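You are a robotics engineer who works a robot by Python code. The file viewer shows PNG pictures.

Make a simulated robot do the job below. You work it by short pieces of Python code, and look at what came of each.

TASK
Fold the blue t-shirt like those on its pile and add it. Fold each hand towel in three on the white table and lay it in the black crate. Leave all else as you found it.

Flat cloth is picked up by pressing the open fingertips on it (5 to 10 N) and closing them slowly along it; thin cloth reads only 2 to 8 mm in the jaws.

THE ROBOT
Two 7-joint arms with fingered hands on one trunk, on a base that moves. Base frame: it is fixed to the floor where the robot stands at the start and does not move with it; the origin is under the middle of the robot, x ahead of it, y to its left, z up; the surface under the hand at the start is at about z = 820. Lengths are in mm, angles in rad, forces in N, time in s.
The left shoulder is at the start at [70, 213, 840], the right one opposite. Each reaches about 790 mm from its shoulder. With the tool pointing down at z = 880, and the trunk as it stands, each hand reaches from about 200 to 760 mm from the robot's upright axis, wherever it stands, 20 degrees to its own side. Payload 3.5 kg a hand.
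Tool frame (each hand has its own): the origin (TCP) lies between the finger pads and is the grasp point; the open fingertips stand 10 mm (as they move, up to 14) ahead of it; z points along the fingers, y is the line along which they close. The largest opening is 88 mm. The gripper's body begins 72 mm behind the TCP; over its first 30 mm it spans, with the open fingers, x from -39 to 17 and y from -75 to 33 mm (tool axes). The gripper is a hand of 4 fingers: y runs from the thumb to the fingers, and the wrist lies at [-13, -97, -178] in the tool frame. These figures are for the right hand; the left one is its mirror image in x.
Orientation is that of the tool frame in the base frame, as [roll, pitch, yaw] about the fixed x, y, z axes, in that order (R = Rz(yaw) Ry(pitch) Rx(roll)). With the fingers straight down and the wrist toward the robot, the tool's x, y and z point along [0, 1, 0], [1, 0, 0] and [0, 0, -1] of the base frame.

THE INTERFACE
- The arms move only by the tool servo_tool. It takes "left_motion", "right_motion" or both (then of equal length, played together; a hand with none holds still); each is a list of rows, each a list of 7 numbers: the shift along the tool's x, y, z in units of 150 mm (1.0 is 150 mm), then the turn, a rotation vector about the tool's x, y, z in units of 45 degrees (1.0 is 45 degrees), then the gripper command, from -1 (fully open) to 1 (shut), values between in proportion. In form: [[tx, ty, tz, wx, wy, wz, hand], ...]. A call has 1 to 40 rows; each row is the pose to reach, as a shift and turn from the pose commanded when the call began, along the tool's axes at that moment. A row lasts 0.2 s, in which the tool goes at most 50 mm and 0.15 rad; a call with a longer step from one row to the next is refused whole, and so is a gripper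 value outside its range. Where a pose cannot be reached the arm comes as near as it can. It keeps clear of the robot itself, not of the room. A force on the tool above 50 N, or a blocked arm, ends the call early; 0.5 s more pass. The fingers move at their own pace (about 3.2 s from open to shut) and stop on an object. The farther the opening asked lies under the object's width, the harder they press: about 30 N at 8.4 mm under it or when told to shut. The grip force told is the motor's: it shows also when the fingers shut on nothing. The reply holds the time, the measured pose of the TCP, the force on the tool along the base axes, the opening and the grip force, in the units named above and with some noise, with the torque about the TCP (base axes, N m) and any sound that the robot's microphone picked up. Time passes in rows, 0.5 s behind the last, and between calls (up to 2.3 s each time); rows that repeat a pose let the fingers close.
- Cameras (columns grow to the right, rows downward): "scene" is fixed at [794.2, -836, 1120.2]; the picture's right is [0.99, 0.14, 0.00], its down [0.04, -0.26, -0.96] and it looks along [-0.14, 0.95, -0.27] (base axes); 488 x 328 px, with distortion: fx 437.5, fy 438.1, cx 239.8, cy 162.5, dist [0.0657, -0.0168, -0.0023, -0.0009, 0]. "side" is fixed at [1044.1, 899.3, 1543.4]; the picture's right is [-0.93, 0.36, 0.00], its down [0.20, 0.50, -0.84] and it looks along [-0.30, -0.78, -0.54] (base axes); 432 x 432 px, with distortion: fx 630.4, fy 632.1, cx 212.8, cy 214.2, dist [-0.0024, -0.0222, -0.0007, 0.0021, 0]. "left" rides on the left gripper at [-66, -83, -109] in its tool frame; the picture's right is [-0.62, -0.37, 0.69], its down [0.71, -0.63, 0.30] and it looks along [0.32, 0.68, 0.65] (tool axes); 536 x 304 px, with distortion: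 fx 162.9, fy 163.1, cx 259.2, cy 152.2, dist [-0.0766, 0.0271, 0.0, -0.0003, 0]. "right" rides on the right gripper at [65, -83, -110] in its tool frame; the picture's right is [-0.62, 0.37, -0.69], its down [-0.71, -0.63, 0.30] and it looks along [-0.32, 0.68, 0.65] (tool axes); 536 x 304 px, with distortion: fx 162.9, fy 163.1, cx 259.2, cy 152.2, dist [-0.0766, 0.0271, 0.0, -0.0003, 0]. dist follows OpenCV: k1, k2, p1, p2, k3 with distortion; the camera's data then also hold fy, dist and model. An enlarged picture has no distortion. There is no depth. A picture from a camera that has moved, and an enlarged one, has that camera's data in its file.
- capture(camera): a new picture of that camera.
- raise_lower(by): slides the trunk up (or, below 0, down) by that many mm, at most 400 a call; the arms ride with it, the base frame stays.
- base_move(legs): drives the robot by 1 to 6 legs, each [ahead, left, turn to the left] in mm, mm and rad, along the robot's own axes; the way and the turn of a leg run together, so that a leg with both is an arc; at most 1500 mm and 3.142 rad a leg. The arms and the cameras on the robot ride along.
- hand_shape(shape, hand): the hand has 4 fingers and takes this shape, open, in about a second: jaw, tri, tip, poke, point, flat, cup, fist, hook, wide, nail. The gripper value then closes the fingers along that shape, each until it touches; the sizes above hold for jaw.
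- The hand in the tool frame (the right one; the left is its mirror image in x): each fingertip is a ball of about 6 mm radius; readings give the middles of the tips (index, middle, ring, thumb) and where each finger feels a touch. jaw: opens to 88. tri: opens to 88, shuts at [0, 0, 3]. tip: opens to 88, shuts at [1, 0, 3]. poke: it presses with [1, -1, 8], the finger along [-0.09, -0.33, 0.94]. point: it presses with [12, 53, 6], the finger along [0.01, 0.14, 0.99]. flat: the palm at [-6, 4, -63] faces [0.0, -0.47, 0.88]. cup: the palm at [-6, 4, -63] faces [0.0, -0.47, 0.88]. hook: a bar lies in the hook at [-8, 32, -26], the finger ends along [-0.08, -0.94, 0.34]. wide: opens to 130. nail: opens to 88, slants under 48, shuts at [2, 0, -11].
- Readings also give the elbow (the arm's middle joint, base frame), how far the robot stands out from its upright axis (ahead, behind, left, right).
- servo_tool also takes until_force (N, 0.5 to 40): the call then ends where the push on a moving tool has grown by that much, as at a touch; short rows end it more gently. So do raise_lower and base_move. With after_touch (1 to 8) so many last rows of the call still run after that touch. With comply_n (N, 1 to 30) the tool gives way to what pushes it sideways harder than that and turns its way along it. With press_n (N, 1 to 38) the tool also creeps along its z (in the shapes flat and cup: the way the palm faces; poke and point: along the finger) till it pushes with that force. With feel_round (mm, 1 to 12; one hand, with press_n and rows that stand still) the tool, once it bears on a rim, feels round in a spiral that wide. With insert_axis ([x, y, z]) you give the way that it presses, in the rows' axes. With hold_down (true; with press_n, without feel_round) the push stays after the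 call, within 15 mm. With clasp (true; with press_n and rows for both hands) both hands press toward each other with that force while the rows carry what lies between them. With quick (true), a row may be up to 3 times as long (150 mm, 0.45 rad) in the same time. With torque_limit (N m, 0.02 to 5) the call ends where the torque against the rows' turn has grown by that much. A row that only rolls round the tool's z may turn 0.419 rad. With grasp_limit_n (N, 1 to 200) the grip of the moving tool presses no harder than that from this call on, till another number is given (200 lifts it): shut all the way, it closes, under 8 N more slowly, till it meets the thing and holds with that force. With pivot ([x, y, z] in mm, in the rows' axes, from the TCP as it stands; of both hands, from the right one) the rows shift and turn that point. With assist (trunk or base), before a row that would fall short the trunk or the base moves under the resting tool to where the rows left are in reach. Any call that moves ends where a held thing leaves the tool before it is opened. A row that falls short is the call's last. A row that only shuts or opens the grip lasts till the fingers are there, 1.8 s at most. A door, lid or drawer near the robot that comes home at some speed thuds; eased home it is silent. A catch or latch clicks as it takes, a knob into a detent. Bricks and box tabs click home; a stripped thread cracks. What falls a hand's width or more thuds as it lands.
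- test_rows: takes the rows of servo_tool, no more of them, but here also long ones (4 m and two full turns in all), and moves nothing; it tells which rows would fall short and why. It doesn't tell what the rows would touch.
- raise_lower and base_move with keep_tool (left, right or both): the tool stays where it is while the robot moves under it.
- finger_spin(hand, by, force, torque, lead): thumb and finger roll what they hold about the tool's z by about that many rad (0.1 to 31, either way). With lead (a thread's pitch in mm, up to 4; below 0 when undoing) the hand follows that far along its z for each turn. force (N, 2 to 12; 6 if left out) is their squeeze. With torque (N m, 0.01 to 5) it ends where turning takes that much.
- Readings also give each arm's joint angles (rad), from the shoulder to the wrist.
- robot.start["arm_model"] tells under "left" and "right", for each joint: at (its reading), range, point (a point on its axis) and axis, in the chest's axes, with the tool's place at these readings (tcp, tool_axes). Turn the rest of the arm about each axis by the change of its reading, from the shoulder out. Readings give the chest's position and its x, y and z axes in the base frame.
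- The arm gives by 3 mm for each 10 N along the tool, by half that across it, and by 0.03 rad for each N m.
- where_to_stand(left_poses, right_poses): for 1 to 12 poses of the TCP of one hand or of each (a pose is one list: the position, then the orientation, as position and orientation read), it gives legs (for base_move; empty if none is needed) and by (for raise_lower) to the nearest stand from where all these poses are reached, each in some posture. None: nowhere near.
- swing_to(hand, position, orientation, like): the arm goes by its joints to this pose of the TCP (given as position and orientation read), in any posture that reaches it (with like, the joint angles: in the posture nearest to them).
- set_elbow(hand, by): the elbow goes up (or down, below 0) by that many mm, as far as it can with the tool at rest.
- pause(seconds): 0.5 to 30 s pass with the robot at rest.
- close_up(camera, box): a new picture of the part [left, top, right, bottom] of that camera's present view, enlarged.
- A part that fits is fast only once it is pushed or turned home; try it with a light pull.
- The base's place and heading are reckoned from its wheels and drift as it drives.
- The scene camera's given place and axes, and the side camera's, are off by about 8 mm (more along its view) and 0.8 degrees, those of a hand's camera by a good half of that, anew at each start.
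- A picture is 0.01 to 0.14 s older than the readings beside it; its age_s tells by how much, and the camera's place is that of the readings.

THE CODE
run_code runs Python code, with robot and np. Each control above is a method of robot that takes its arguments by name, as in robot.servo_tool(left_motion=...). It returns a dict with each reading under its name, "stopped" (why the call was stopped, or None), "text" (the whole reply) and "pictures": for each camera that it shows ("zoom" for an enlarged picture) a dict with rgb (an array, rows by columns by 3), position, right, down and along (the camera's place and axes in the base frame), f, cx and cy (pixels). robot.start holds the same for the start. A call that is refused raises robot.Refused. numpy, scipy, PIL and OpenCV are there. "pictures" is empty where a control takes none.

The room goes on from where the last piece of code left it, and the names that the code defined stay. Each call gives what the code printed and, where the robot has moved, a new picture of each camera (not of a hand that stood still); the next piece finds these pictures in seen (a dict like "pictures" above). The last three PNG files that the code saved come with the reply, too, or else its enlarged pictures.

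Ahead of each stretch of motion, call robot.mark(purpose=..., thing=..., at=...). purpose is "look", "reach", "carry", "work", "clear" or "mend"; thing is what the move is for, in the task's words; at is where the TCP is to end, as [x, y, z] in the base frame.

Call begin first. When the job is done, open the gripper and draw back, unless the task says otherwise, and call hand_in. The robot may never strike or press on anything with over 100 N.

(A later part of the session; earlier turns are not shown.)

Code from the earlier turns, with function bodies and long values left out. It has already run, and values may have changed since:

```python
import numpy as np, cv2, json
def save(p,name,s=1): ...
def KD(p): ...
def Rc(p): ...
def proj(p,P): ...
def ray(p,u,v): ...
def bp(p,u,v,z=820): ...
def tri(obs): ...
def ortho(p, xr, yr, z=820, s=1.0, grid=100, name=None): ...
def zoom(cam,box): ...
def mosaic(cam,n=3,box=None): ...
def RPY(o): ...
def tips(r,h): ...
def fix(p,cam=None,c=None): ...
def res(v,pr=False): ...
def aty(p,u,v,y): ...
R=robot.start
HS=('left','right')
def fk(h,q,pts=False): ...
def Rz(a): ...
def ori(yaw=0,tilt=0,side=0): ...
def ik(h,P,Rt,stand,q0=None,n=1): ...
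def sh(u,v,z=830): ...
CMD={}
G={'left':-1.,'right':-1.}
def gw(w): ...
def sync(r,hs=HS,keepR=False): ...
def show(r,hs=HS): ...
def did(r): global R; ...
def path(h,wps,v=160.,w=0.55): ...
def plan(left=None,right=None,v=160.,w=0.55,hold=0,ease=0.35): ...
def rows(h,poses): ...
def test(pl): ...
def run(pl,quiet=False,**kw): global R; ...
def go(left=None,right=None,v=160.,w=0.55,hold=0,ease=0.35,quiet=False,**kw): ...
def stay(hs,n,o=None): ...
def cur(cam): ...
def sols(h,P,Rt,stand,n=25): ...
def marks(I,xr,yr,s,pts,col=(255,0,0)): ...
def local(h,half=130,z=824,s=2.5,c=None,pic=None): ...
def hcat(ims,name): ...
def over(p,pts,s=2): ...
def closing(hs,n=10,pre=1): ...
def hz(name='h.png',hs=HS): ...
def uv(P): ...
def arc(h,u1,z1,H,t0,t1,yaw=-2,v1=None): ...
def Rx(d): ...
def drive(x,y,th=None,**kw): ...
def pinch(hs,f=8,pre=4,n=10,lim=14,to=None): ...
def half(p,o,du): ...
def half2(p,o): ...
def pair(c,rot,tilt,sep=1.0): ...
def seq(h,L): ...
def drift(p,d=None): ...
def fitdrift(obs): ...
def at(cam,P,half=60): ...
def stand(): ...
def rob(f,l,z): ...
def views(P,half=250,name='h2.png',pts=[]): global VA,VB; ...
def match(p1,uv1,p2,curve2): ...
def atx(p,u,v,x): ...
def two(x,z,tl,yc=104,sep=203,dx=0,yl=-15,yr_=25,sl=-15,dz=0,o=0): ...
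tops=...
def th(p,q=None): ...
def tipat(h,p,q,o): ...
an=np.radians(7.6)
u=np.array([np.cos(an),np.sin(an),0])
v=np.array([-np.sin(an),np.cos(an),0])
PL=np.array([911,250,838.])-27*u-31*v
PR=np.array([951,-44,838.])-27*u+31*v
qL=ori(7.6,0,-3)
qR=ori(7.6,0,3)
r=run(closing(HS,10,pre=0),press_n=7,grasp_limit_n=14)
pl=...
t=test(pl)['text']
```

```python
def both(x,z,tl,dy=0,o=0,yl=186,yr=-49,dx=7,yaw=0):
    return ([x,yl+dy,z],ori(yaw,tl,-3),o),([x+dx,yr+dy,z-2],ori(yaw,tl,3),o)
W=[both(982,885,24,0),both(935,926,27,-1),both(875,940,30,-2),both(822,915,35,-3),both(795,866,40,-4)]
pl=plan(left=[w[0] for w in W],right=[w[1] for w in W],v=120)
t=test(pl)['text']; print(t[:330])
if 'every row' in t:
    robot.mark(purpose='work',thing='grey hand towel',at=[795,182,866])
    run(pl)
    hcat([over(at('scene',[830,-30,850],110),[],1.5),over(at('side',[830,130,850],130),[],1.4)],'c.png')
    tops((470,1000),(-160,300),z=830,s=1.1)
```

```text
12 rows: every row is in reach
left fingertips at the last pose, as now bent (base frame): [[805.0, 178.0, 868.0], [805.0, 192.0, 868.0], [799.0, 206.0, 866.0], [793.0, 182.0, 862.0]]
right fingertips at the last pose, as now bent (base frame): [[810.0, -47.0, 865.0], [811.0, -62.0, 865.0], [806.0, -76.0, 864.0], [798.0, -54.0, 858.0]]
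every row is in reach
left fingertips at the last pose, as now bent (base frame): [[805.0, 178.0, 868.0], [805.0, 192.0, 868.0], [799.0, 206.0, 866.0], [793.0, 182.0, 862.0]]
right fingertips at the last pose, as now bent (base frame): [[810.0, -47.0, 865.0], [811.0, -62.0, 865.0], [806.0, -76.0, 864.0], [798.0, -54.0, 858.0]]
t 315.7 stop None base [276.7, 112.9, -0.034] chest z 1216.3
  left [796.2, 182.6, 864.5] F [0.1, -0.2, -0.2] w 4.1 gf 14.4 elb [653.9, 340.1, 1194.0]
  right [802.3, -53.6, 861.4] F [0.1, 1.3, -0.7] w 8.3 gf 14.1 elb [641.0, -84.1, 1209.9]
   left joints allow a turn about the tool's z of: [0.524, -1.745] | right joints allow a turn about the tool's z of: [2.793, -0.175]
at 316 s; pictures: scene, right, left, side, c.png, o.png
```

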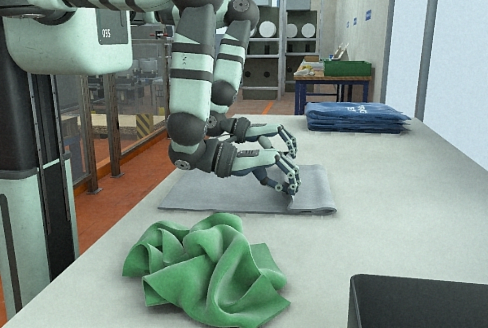

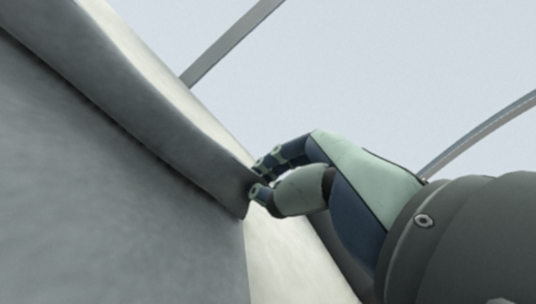

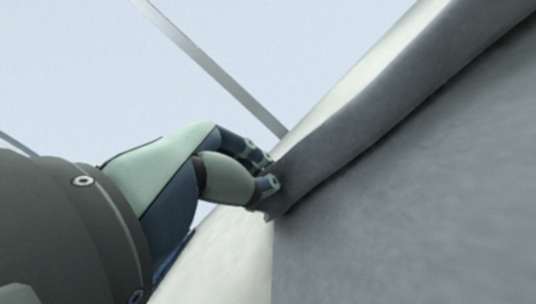

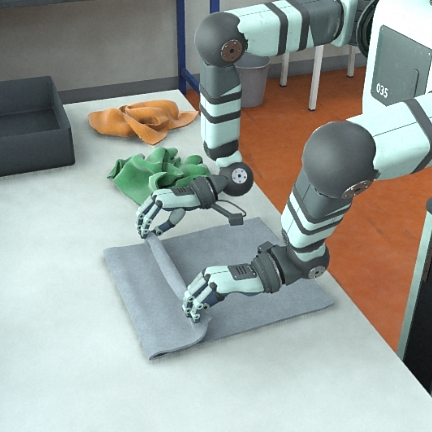

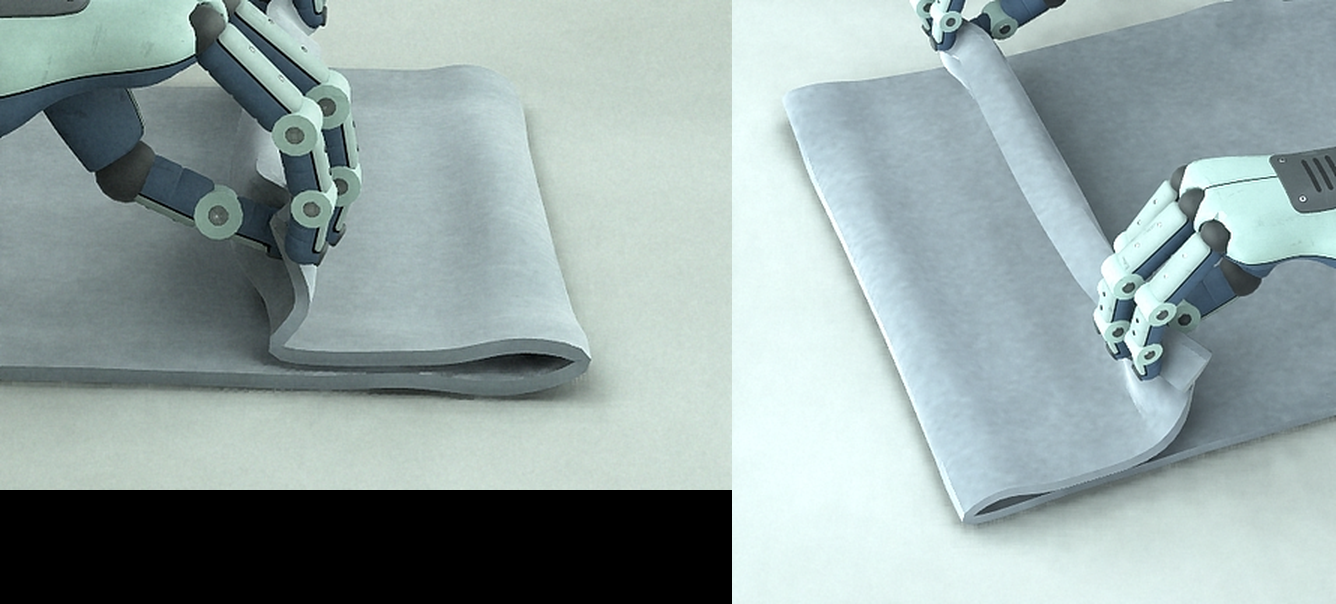

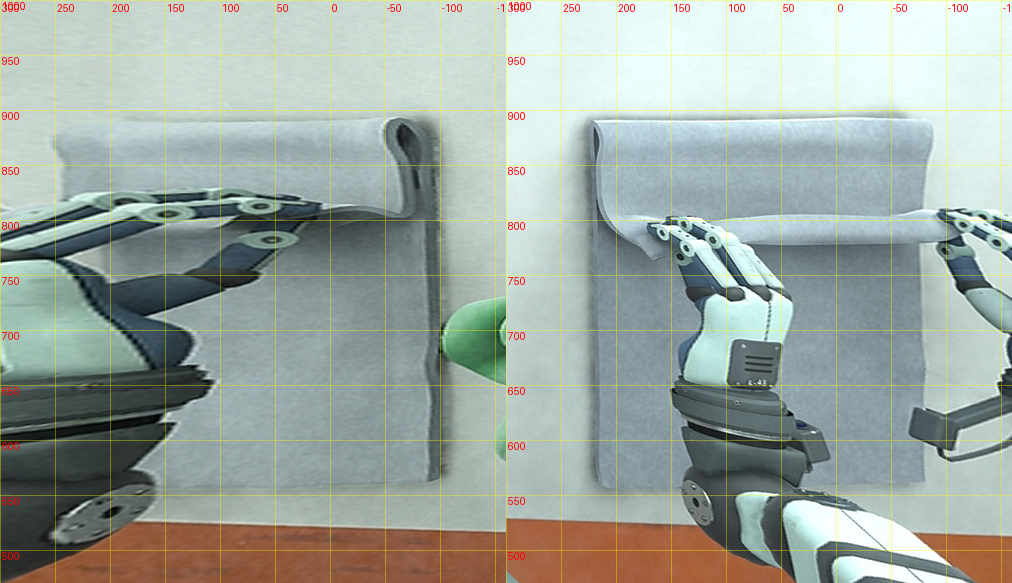

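```python
W=[both(770,853,28,-4,dx=3)]
pl=plan(left=[w[0] for w in W],right=[w[1] for w in W],v=70)
X=[(768,851,25,22),(766,850,22,22),(760,848,18,22),(748,846,13,22),(732,845,9,22),(716,845,6,22),(700,852,3,22),(688,868,0,22)]
for i,h in enumerate(HS): pl[h]+=seq(h,[both(x,z,tl,-4,o,dx=3)[i] for x,z,tl,o in X])
t=test(pl)['text']; print(t[:100])
if 'every row' in t:
    robot.mark(purpose='work',thing='grey hand towel',at=[688,182,868])
    run(pl)
    hcat([over(at('scene',[800,-30,850],130),[],1.5),over(at('side',[800,100,850],160),[],1.4)],'d.png')
    tops((470,1000),(-160,300),z=828,s=1.1)
```

```text
11 rows: every row is in reach
left fingertips at the last pose, as now bent (base frame): [[699.0, 177.0, 863.0], [698.0, 192.0, 863.0], [692.0, 206.0, 865.0], [686.0, 181.0, 866.0]]
right fingertips at the last pose, as now bent (base frame): [[701.0, -47.0, 861.0], [701.0, -62.0, 860.0], [695.0, -76.0, 862.0], [687.0, -54.0, 863.0]]
every row is in reach
left fingertips at the last pose, as now bent (base frame): [[699.0, 177.0, 86
t 319.2 stop None base [276.7, 112.9, -0.034] chest z 1216.5
  left [689.4, 182.8, 866.6] F [-0.1, -0.1, 0.1] w 23.4 gf 0.1 elb [641.1, 402.0, 1174.9]
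  right [690.7, -53.8, 863.2] F [0.1, 0.4, 0.3] w 22.0 gf 0.0 elb [582.0, -281.9, 1226.1]
   left joints allow a turn about the tool's z of: [0.0, 0.0] | right joints allow a turn about the tool's z of: [0.0, 0.0]
at 319 s; pictures: scene, right, left, side, d.png, o.png
```

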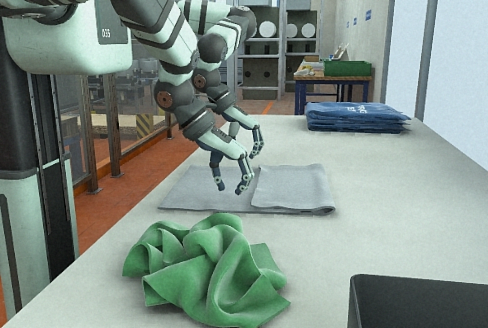

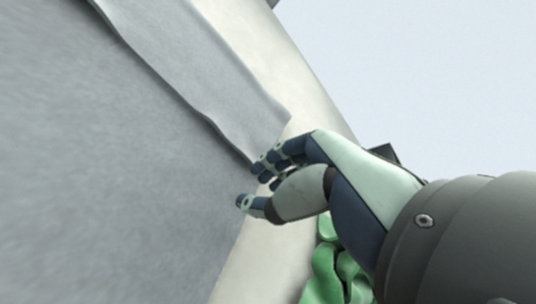

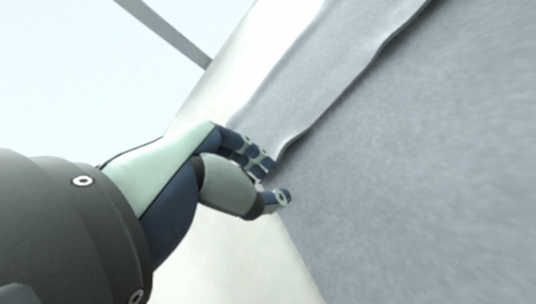

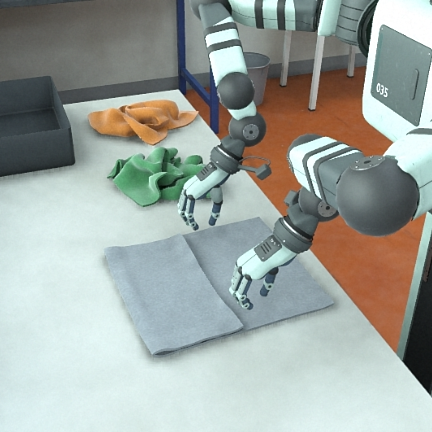

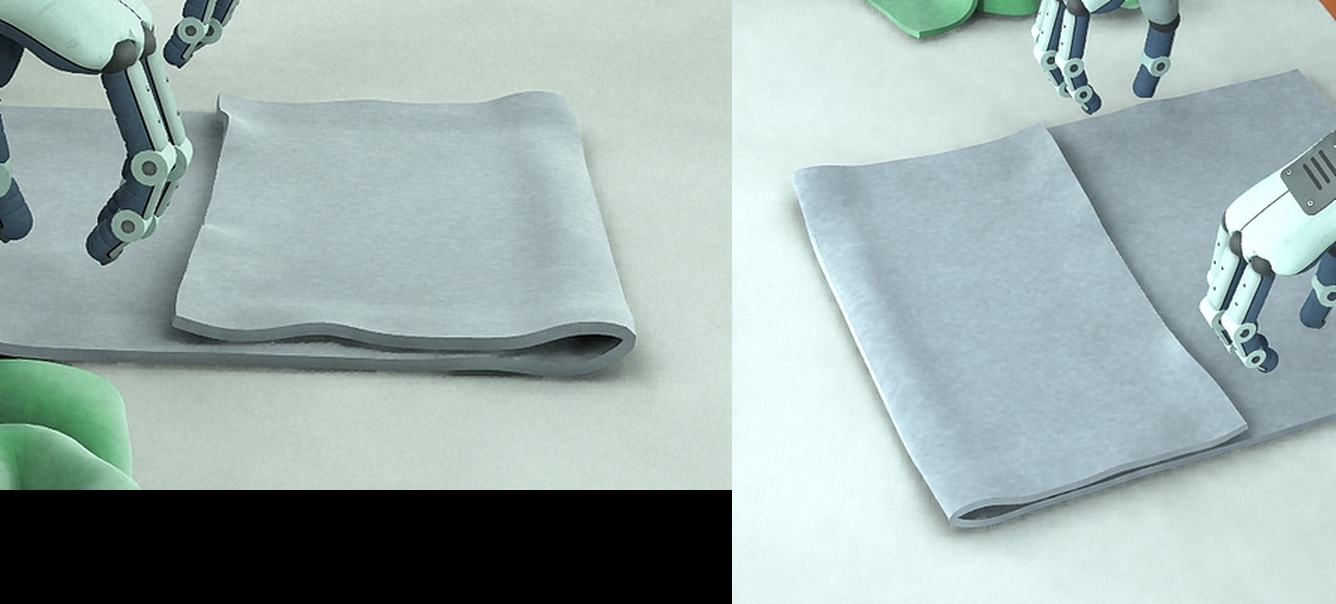

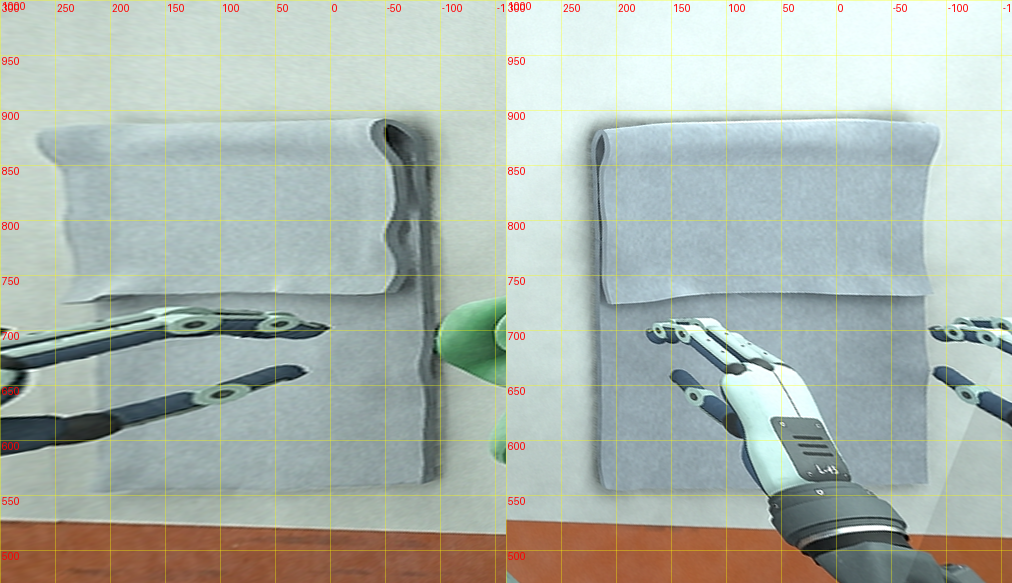

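```python
NL=np.array([556+25,211-31,838.]); NR=np.array([561+25,-81+31,838.])
qL=ori(1,0,-3); qR=ori(1,0,3)
for sh in (0,30,55):
    d=np.array([sh,0,0])
    pl=plan(left=[(NL+d+[10,0,28],qL,44),(NL+d,qL,44)],right=[(NR+d+[10,0,28],qR,44),(NR+d,qR,44)],v=130)
    t=test(pl)['text']; print(sh,t[:t.find('fingertips')][:500])
print(R['left_joint angles'],R['right_joint angles'])
print([ (j['range']) for j in robot.start['arm_model']['left']['joints']] if 'joints' in robot.start['arm_model']['left'] else robot.start['arm_model']['left'].keys())
```

```text
5 rows: left hand would fall short: row 4, 5 (row 4: the arm would meet the robot's body; short by 6.0 mm and 0.0 rad; another posture of the arm reaches the last pose; with assist the robot looks for a place from which the rows are in reach)
left fingertips at the last pose, as now bent (base frame): [[598.0, 176.0, 834.0], [599.0, 190.0, 833.0], [598.0, 204.0, 835.0], [564.0, 181.0, 834.0]]
right fingertips at the last pose, as now bent (base frame): [[602.0, -44.0, 833.0], [603.0, -58.0, 831.0], [604.0, -72.0, 834.0], [568.0, -50.0, 832.0]]
0 left hand would fall short: row 4, 5 (row 4: the arm would meet the robot's body; short by 6.0 mm and 0.0 rad; another posture of the arm reaches the last pose; with assist the robot looks for a place from which the rows are in reach)
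left 
4 rows: every row is in reach
left fingertips at the last pose, as now bent (base frame): [[628.0, 176.0, 834.0], [629.0, 190.0, 833.0], [628.0, 204.0, 835.0], [594.0, 181.0, 834.0]]
right fingertips at the last pose, as now bent (base frame): [[632.0, -44.0, 833.0], [633.0, -58.0, 831.0], [634.0, -72.0, 834.0], [598.0, -50.0, 832.0]]
30 every row is in reach
left 
3 rows: every row is in reach
left fingertips at the last pose, as now bent (base frame): [[653.0, 176.0, 834.0], [654.0, 190.0, 833.0], [653.0, 204.0, 835.0], [619.0, 181.0, 834.0]]
right fingertips at the last pose, as now bent (base frame): [[657.0, -44.0, 833.0], [658.0, -58.0, 831.0], [659.0, -72.0, 834.0], [623.0, -50.0, 833.0]]
55 every row is in reach
left 
[1.456, 0.4, 1.241, 2.169, 1.464, 0.937, 0.319] [1.681, 0.689, 0.904, 2.246, 0.815, 0.918, -0.264]
dict_keys(['at', 'range', 'point', 'axis', 'slides', 'tcp', 'tool_axes'])
at 319 s; pictures: scene, side
```

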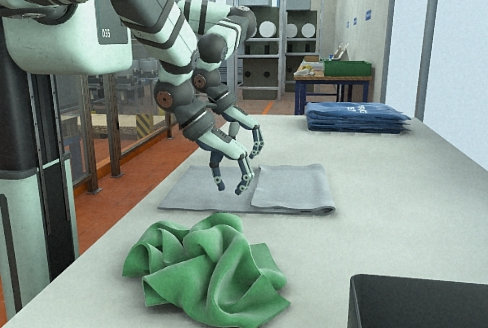

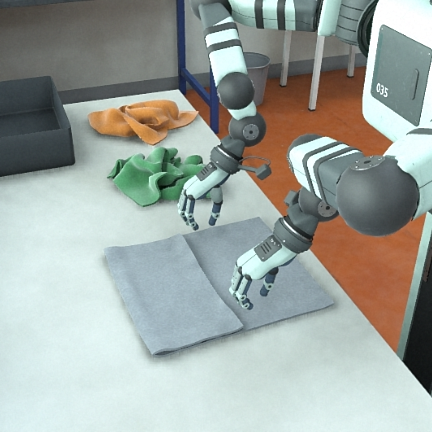

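```python
robot.mark(purpose='reach',thing='grey hand towel',at=NL.round().tolist())
drive(207,113)
pl=plan(left=[(NL+[6,0,20],qL,44),(NL,qL,44)],right=[(NR+[6,0,20],qR,44),(NR,qR,44)],v=80)
t=test(pl)['text']; print(t[:100])
if 'every row' in t:
    run(pl)
    hcat([local('left',70,824),local('right',70,824)],'l.png')
    hcat([over(at('scene',[580,-60,835],60),[],1.4),over(at('side',[580,190,835],60),[],1.2)],'c.png')
```

```text
t 320.9 stop None base [208.0, 110.8, -0.032] chest z 1216.4
  left [616.1, 182.2, 867.3] F [0.1, 0.0, -0.5] w 23.4 gf 0.0 elb [568.0, 401.0, 1176.0]
  right [617.5, -53.8, 863.3] F [0.1, 0.5, 0.5] w 22.0 gf 0.1 elb [508.9, -281.9, 1225.9]
4 rows: every row is in reach
left fingertips at the last pose, as now bent (base frame): [[596.0, 175.0, 835.0], [597.0, 189.0, 834.0], [597.0, 203.0, 836.0], [562.0, 180.0, 836.0]]
right fingertips at the last pose, as now bent (base frame): [[603.0, -44.0, 836.0], [603.0, -58.0, 834.0], [604.0, -72.0, 837.0], [569.0, -50.0, 835.0]]
every row is in reach
left fingertips at the last pose, as now bent (base frame): [[596.0, 175.0, 83
t 322.9 stop None base [208.1, 110.9, -0.032] chest z 1216.2
  left [580.5, 180.4, 837.5] F [-0.2, 0.1, 0.1] w 43.2 gf 0.2 elb [581.2, 333.1, 1198.0]
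  right [585.7, -50.2, 838.4] F [-0.2, 0.6, 0.3] w 41.5 gf 0.1 elb [507.1, -284.1, 1203.1]
   left joints allow a turn about the tool's z of: [0.0, -3.491] | right joints allow a turn about the tool's z of: [0.0, 0.0]
at 323 s; pictures: scene, right, left, side, l.png, c.png
```

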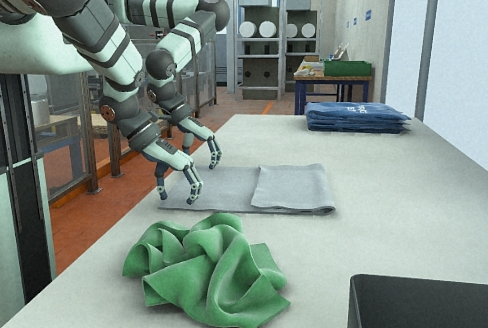

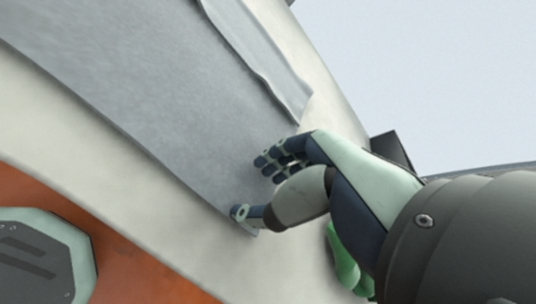

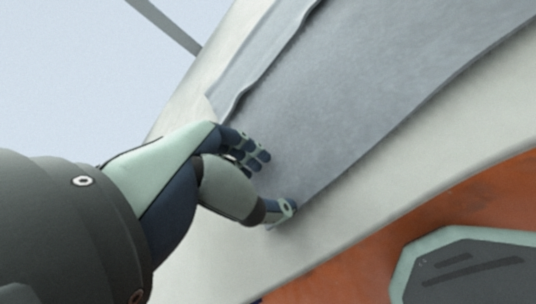

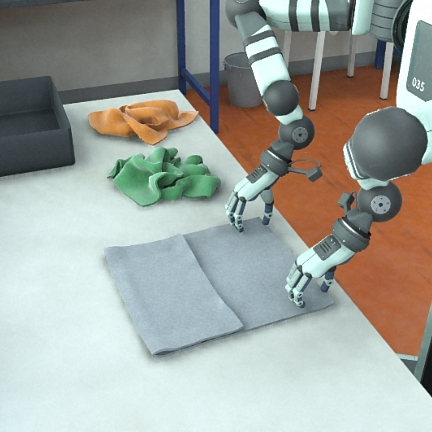

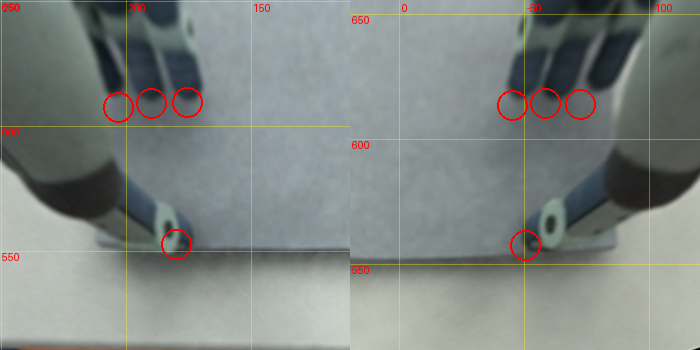

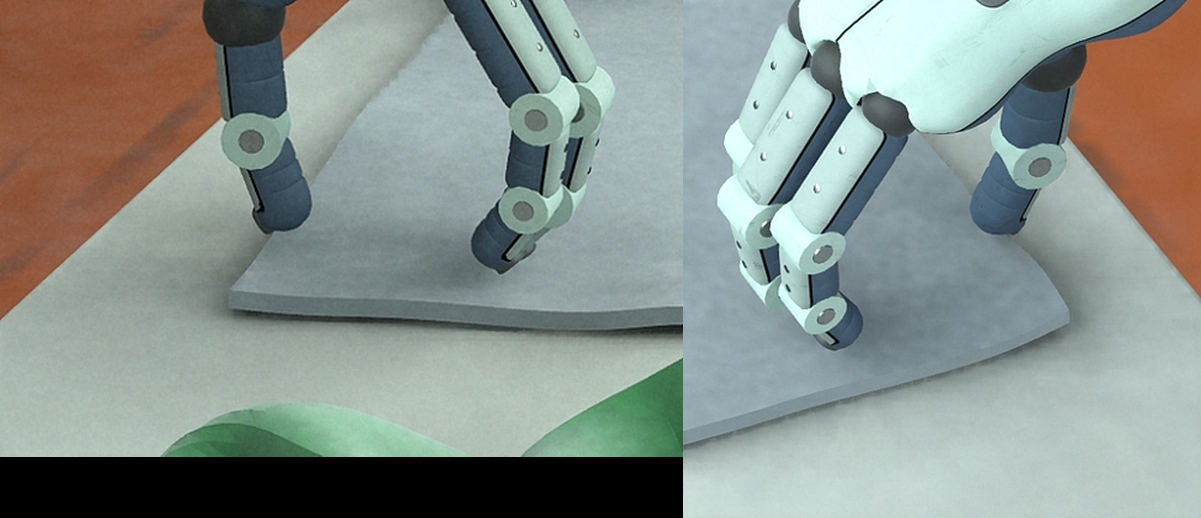

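```python
robot.mark(purpose='reach',thing='grey hand towel',at=[581,180,832])
r=pinch(HS,f=7,pre=4,n=10,lim=14)
hcat([over(at('scene',[585,-60,835],60),[],1.4),over(at('side',[585,190,835],60),[],1.2)],'d.png')
```

```text
pressed [([580.9, 179.5, 833.2], [-0.2, 0.9, 6.3]), ([586.1, -49.5, 833.2], [0.0, 0.6, 6.6])]
t 328.4 stop None base [208.1, 110.8, -0.032] chest z 1216.5
  left [582.2, 179.3, 831.9] F [1.4, -0.1, 6.8] w 11.4 gf 14.3 elb [581.1, 333.0, 1193.1]
  right [587.2, -49.4, 831.7] F [1.6, 0.6, 7.3] w 12.2 gf 13.6 elb [507.2, -283.9, 1198.2]
   left joints allow a turn about the tool's z of: [0.0, -3.491] | right joints allow a turn about the tool's z of: [0.0, 0.0]
[[[-5.0, 10.5, 2.4], [9.8, 9.8, 2.8], [23.6, 7.0, -0.1], [-1.0, -4.4, -0.2]], [[5.1, 11.8, 2.4], [-8.2, 10.9, 2.0], [-24.4, 9.3, 1.0], [0.5, -3.7, 0.0]]]
at 328 s; pictures: scene, right, left, side, d.png
```

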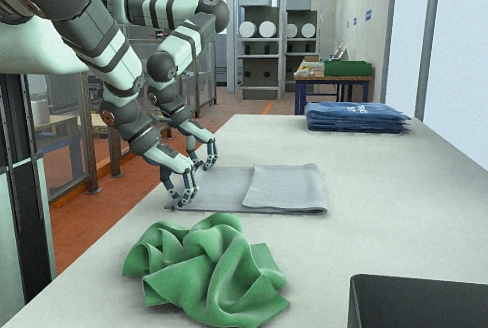

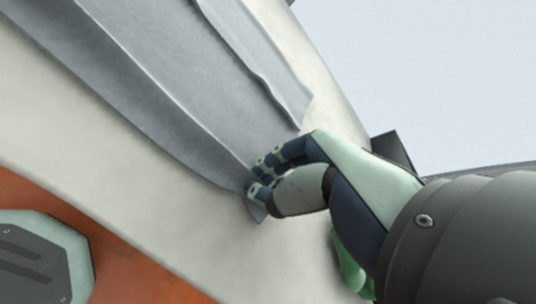

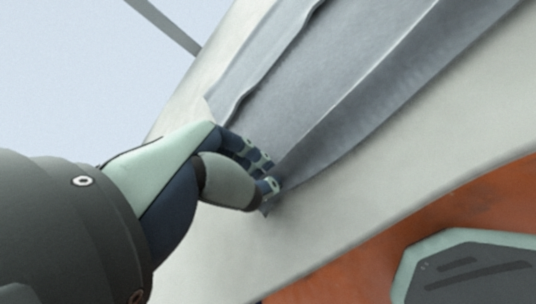

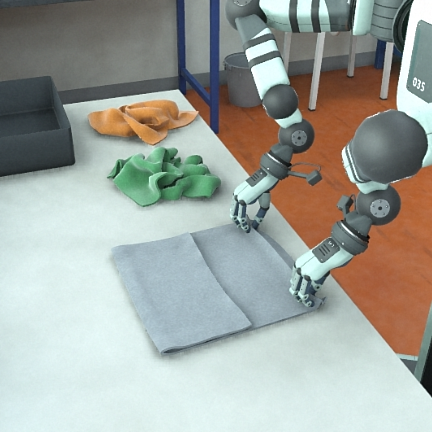

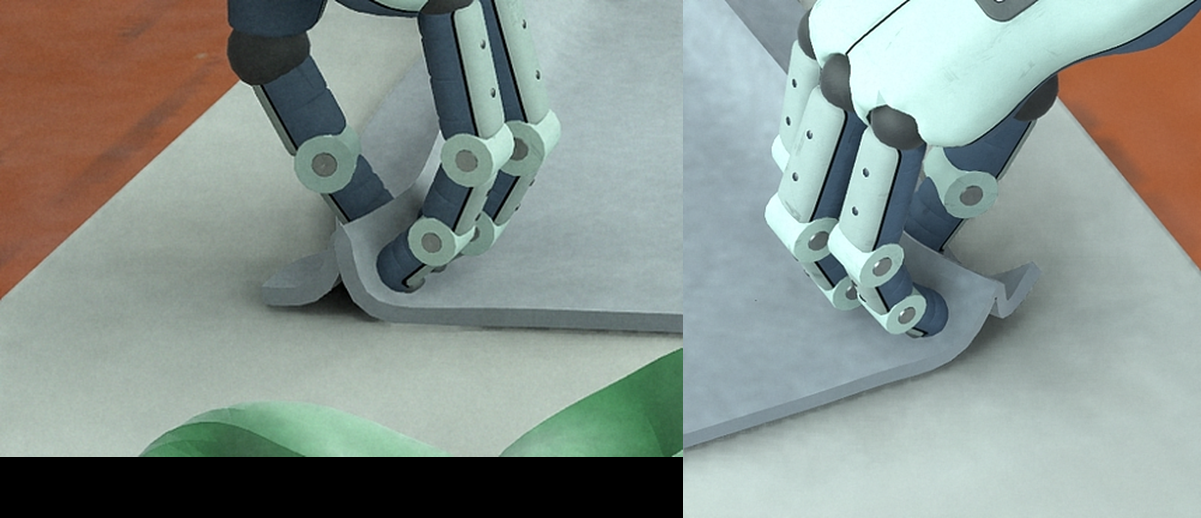

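```python
def b2(x,z,tl,dy=0,o=0): return both(x,z,tl,dy,o,yl=180,yr=-50,dx=5,yaw=1)
W=[b2(588,880,-3),b2(632,932,-12,1),b2(705,952,-22,2),b2(768,930,-32,3),b2(797,882,-38,4)]
pl=plan(left=[w[0] for w in W],right=[w[1] for w in W],v=130)
t=test(pl)['text']; print(t[:200])
if 'every row' in t:
    robot.mark(purpose='work',thing='grey hand towel',at=[797,184,882])
    run(pl)
    hcat([over(at('scene',[780,-30,850],120),[],1.5),over(at('side',[780,130,850],140),[],1.4)],'c.png')
    tops((600,950),(-140,280),z=832,s=1.3)
```

```text
13 rows: every row is in reach
left fingertips at the last pose, as now bent (base frame): [[801.0, 180.0, 873.0], [801.0, 194.0, 873.0], [799.0, 208.0, 876.0], [792.0, 184.0, 883.0]]
right fingertips at the last pose, as now bent (base frame): [[808.0, -41.0, 872.0], [808.0, -55.0, 871.0], [807.0, -70.0, 872.0], [798.0, -45.0, 882.0]]
every row is in reach
left fingertips at the last pose, as now bent (base frame): [[801.0, 180.0, 873.0], [801.0, 194.0, 873.0], [799.0, 208.0, 876.0], [792.0, 184.0, 883.0]]
right fingertips at the l
t 332.2 stop None base [208.1, 110.9, -0.032] chest z 1216.3
  left [795.0, 185.5, 880.6] F [-0.1, 0.0, 0.1] w 7.7 gf 14.2 elb [572.8, 253.1, 1189.8]
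  right [800.7, -45.4, 879.8] F [0.0, 0.4, 1.1] w 6.2 gf 13.7 elb [563.0, -67.0, 1173.0]
   left joints allow a turn about the tool's z of: [0.698, -0.349] | right joints allow a turn about the tool's z of: [0.524, -0.524]
at 333 s; pictures: scene, right, left, side, c.png, o.png
```

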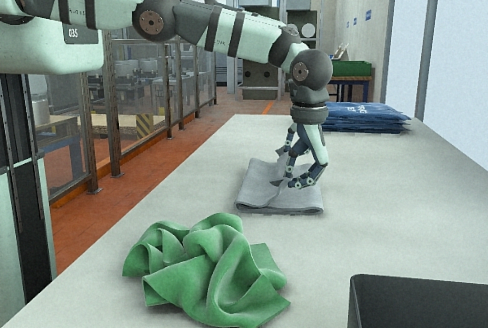

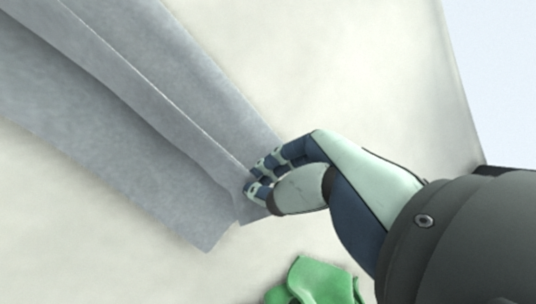

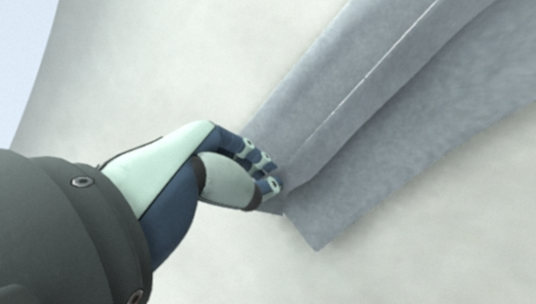

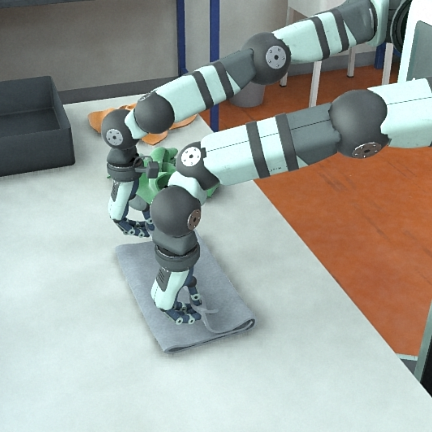

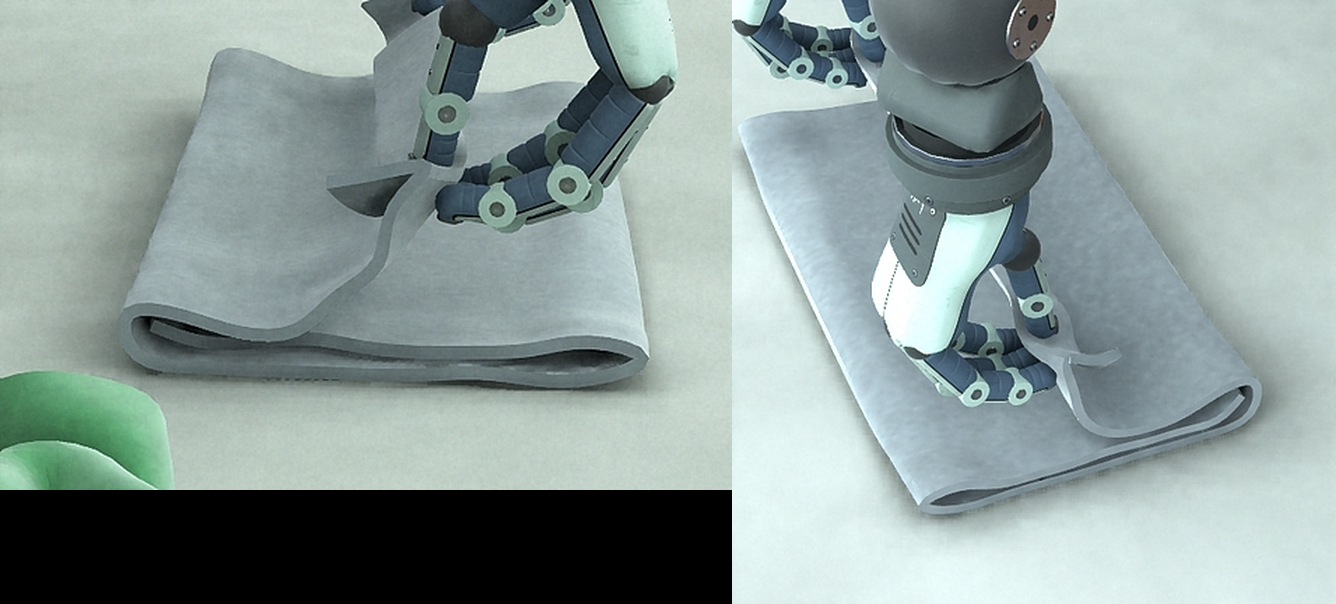

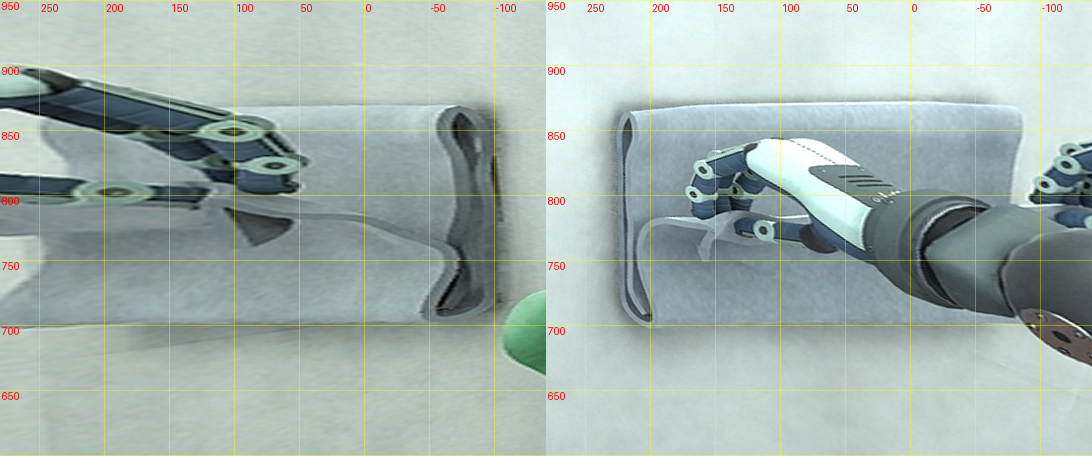

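```python
def b3(x,z,tl,o=0): return both(x,z,tl,4,o,yl=180,yr=-50,dx=3,yaw=1)
W=[b3(819,864,-28)]
pl=plan(left=[w[0] for w in W],right=[w[1] for w in W],v=70)
X=[(821,863,-24,22),(824,862,-20,22),(831,860,-15,22),(843,858,-10,22),(858,857,-6,22),(874,856,-3,22),(888,860,-2,22),(896,874,-2,22)]
for i,h in enumerate(HS): pl[h]+=seq(h,[b3(x,z,tl,o)[i] for x,z,tl,o in X])
t=test(pl)['text']; print(t[:200])
if 'every row' in t:
    robot.mark(purpose='work',thing='grey hand towel',at=[896,184,874])
    run(pl)
    hcat([over(at('scene',[800,-30,850],120),[],1.5),over(at('side',[800,100,850],160),[],1.4)],'d.png')
    tops((600,950),(-140,280),z=836,s=1.3)
```

```text
11 rows: every row is in reach
left fingertips at the last pose, as now bent (base frame): [[903.0, 180.0, 870.0], [902.0, 194.0, 870.0], [899.0, 208.0, 872.0], [889.0, 184.0, 872.0]]
right fingertips at the last pose, as now bent (base frame): [[907.0, -41.0, 869.0], [907.0, -55.0, 869.0], [902.0, -69.0, 871.0], [893.0, -45.0, 871.0]]
every row is in reach
left fingertips at the last pose, as now bent (base frame): [[903.0, 180.0, 870.0], [902.0, 194.0, 870.0], [899.0, 208.0, 872.0], [889.0, 184.0, 872.0]]
right fingertips at the l
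t 335.8 stop None base [208.1, 110.8, -0.032] chest z 1216.2
  left [894.2, 184.7, 873.0] F [0.0, 0.2, -0.3] w 23.0 gf 0.1 elb [581.9, 313.0, 1203.9]
  right [897.9, -45.5, 871.9] F [0.0, 0.4, 0.1] w 20.6 gf 0.0 elb [564.0, -149.1, 1187.0]
   left joints allow a turn about the tool's z of: [0.873, -0.349] | right joints allow a turn about the tool's z of: [0.349, -0.698]
at 336 s; pictures: scene, right, left, side, d.png, o.png
```

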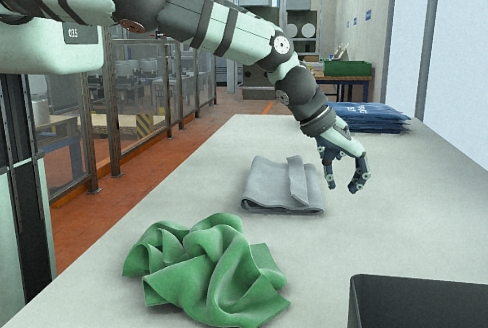

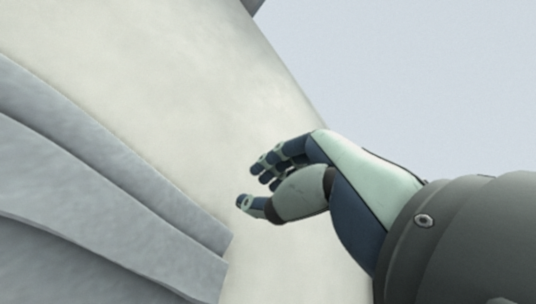

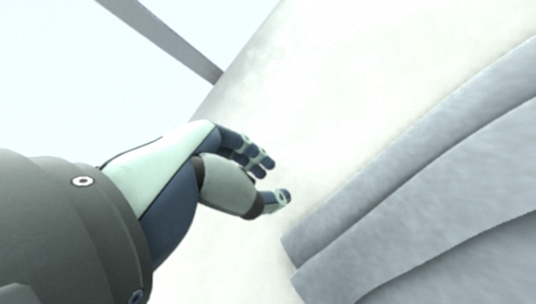

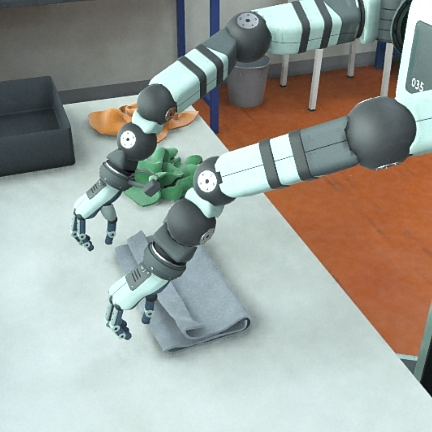

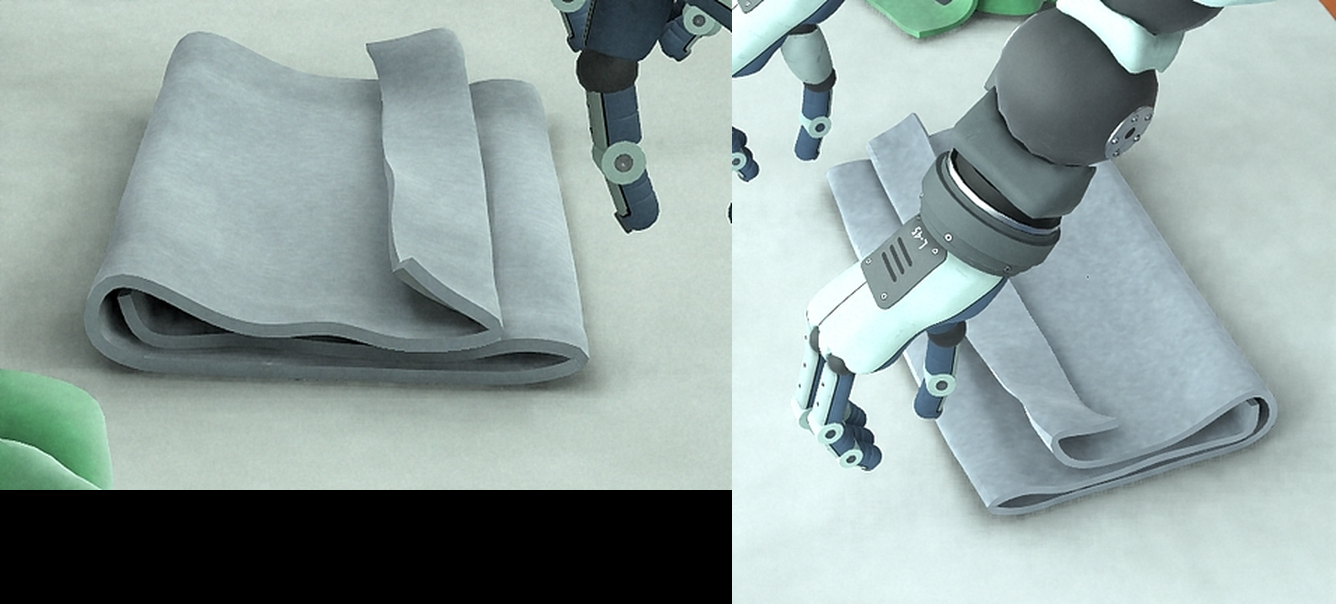

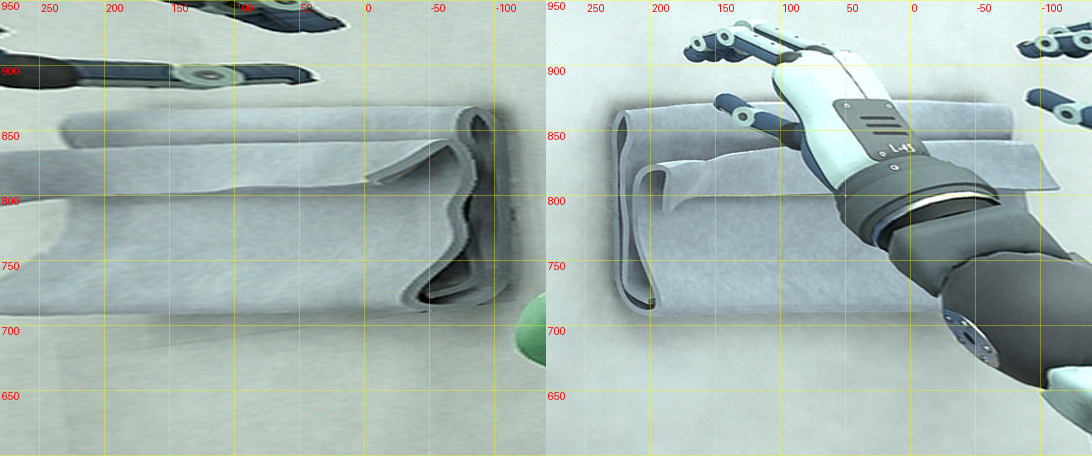

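```python
def b4(x,z,tl,o=48): return both(x,z,tl,0,o,yl=170,yr=-34,dx=3,yaw=0)
W=[b4(850,890,0,30),b4(770,888,0,30),b4(748,868,0,30),b4(756,851,0,30),b4(800,851,0,40),b4(840,855,-3,48),b4(866,857,-8,48)]
pl=plan(left=[w[0] for w in W],right=[w[1] for w in W],v=110)
t=test(pl)['text']; print(t[:200])
if 'every row' in t:
    robot.mark(purpose='work',thing='grey hand towel',at=[866,170,857])
    run(pl)
    hcat([over(at('scene',[800,-30,850],120),[],1.5),over(at('side',[800,100,850],160),[],1.4)],'c.png')
    hcat([local('left',110,836,c=[830,150,0]),local('right',110,836,c=[830,-14,0])],'l.png')
```

```text
14 rows: every row is in reach
left fingertips at the last pose, as now bent (base frame): [[881.0, 166.0, 851.0], [881.0, 180.0, 850.0], [881.0, 194.0, 852.0], [846.0, 170.0, 856.0]]
right fingertips at the last pose, as now bent (base frame): [[884.0, -29.0, 849.0], [884.0, -44.0, 848.0], [884.0, -57.0, 851.0], [849.0, -34.0, 854.0]]
every row is in reach
left fingertips at the last pose, as now bent (base frame): [[881.0, 166.0, 851.0], [881.0, 180.0, 850.0], [881.0, 194.0, 852.0], [846.0, 170.0, 856.0]]
right fingertips at the l
t 339.1 stop None base [208.1, 110.8, -0.032] chest z 1215.7
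  left [864.6, 170.6, 855.9] F [-0.2, 0.1, 0.4] w 47.0 gf 0.1 elb [581.2, 308.1, 1201.3]
  right [867.7, -33.5, 854.7] F [0.0, 0.4, 0.4] w 48.0 gf 0.0 elb [564.0, -144.9, 1184.8]
   left joints allow a turn about the tool's z of: [0.873, -0.349] | right joints allow a turn about the tool's z of: [0.349, -0.698]
at 340 s; pictures: scene, right, left, side, c.png, l.png
```

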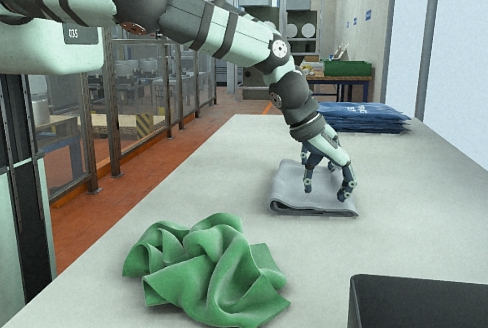

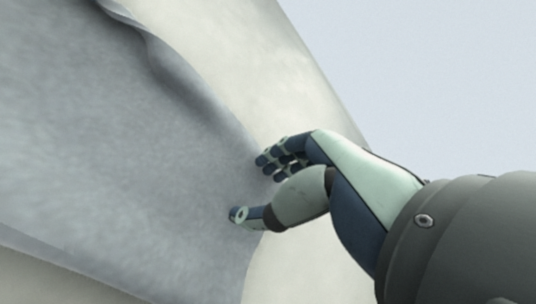

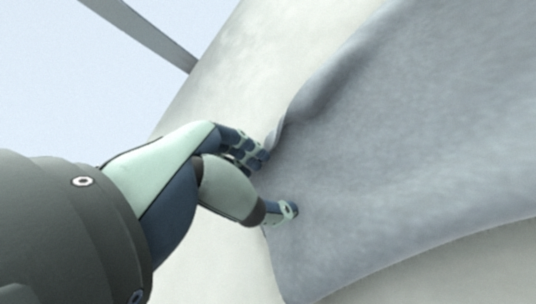

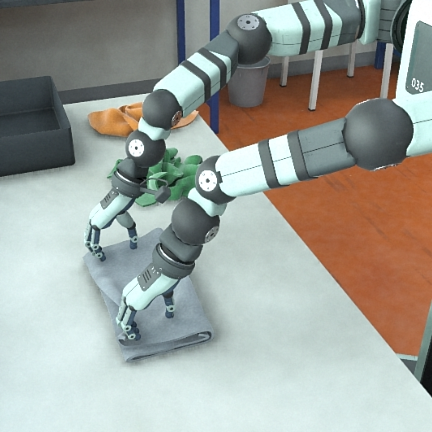

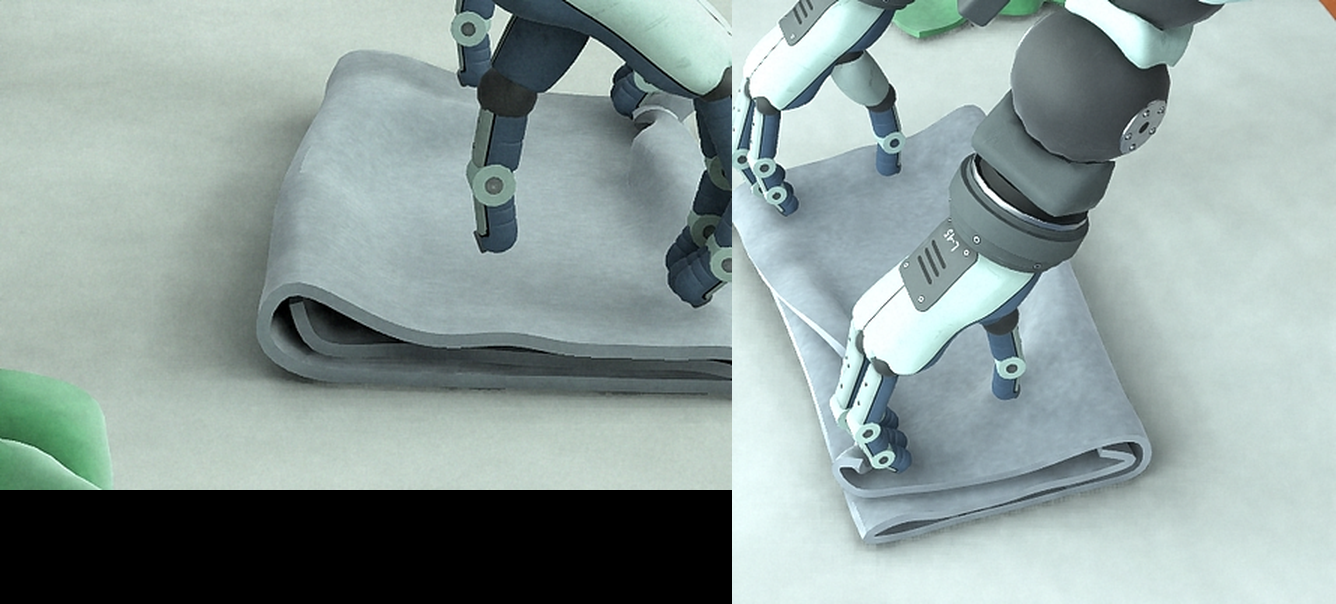

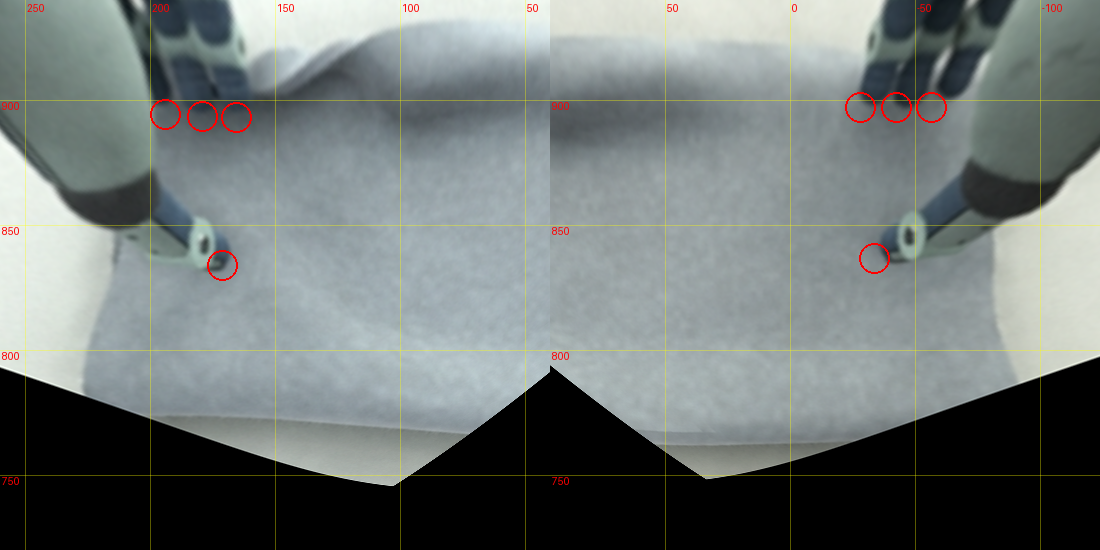

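```python
hcat([over(at('scene',[870,-30,845],110),[],1.5),over(at('side',[890,190,845],65),[],1.4)],'d.png')
hz('h.png')
```

```text
at 340 s; pictures: d.png, h.png
```

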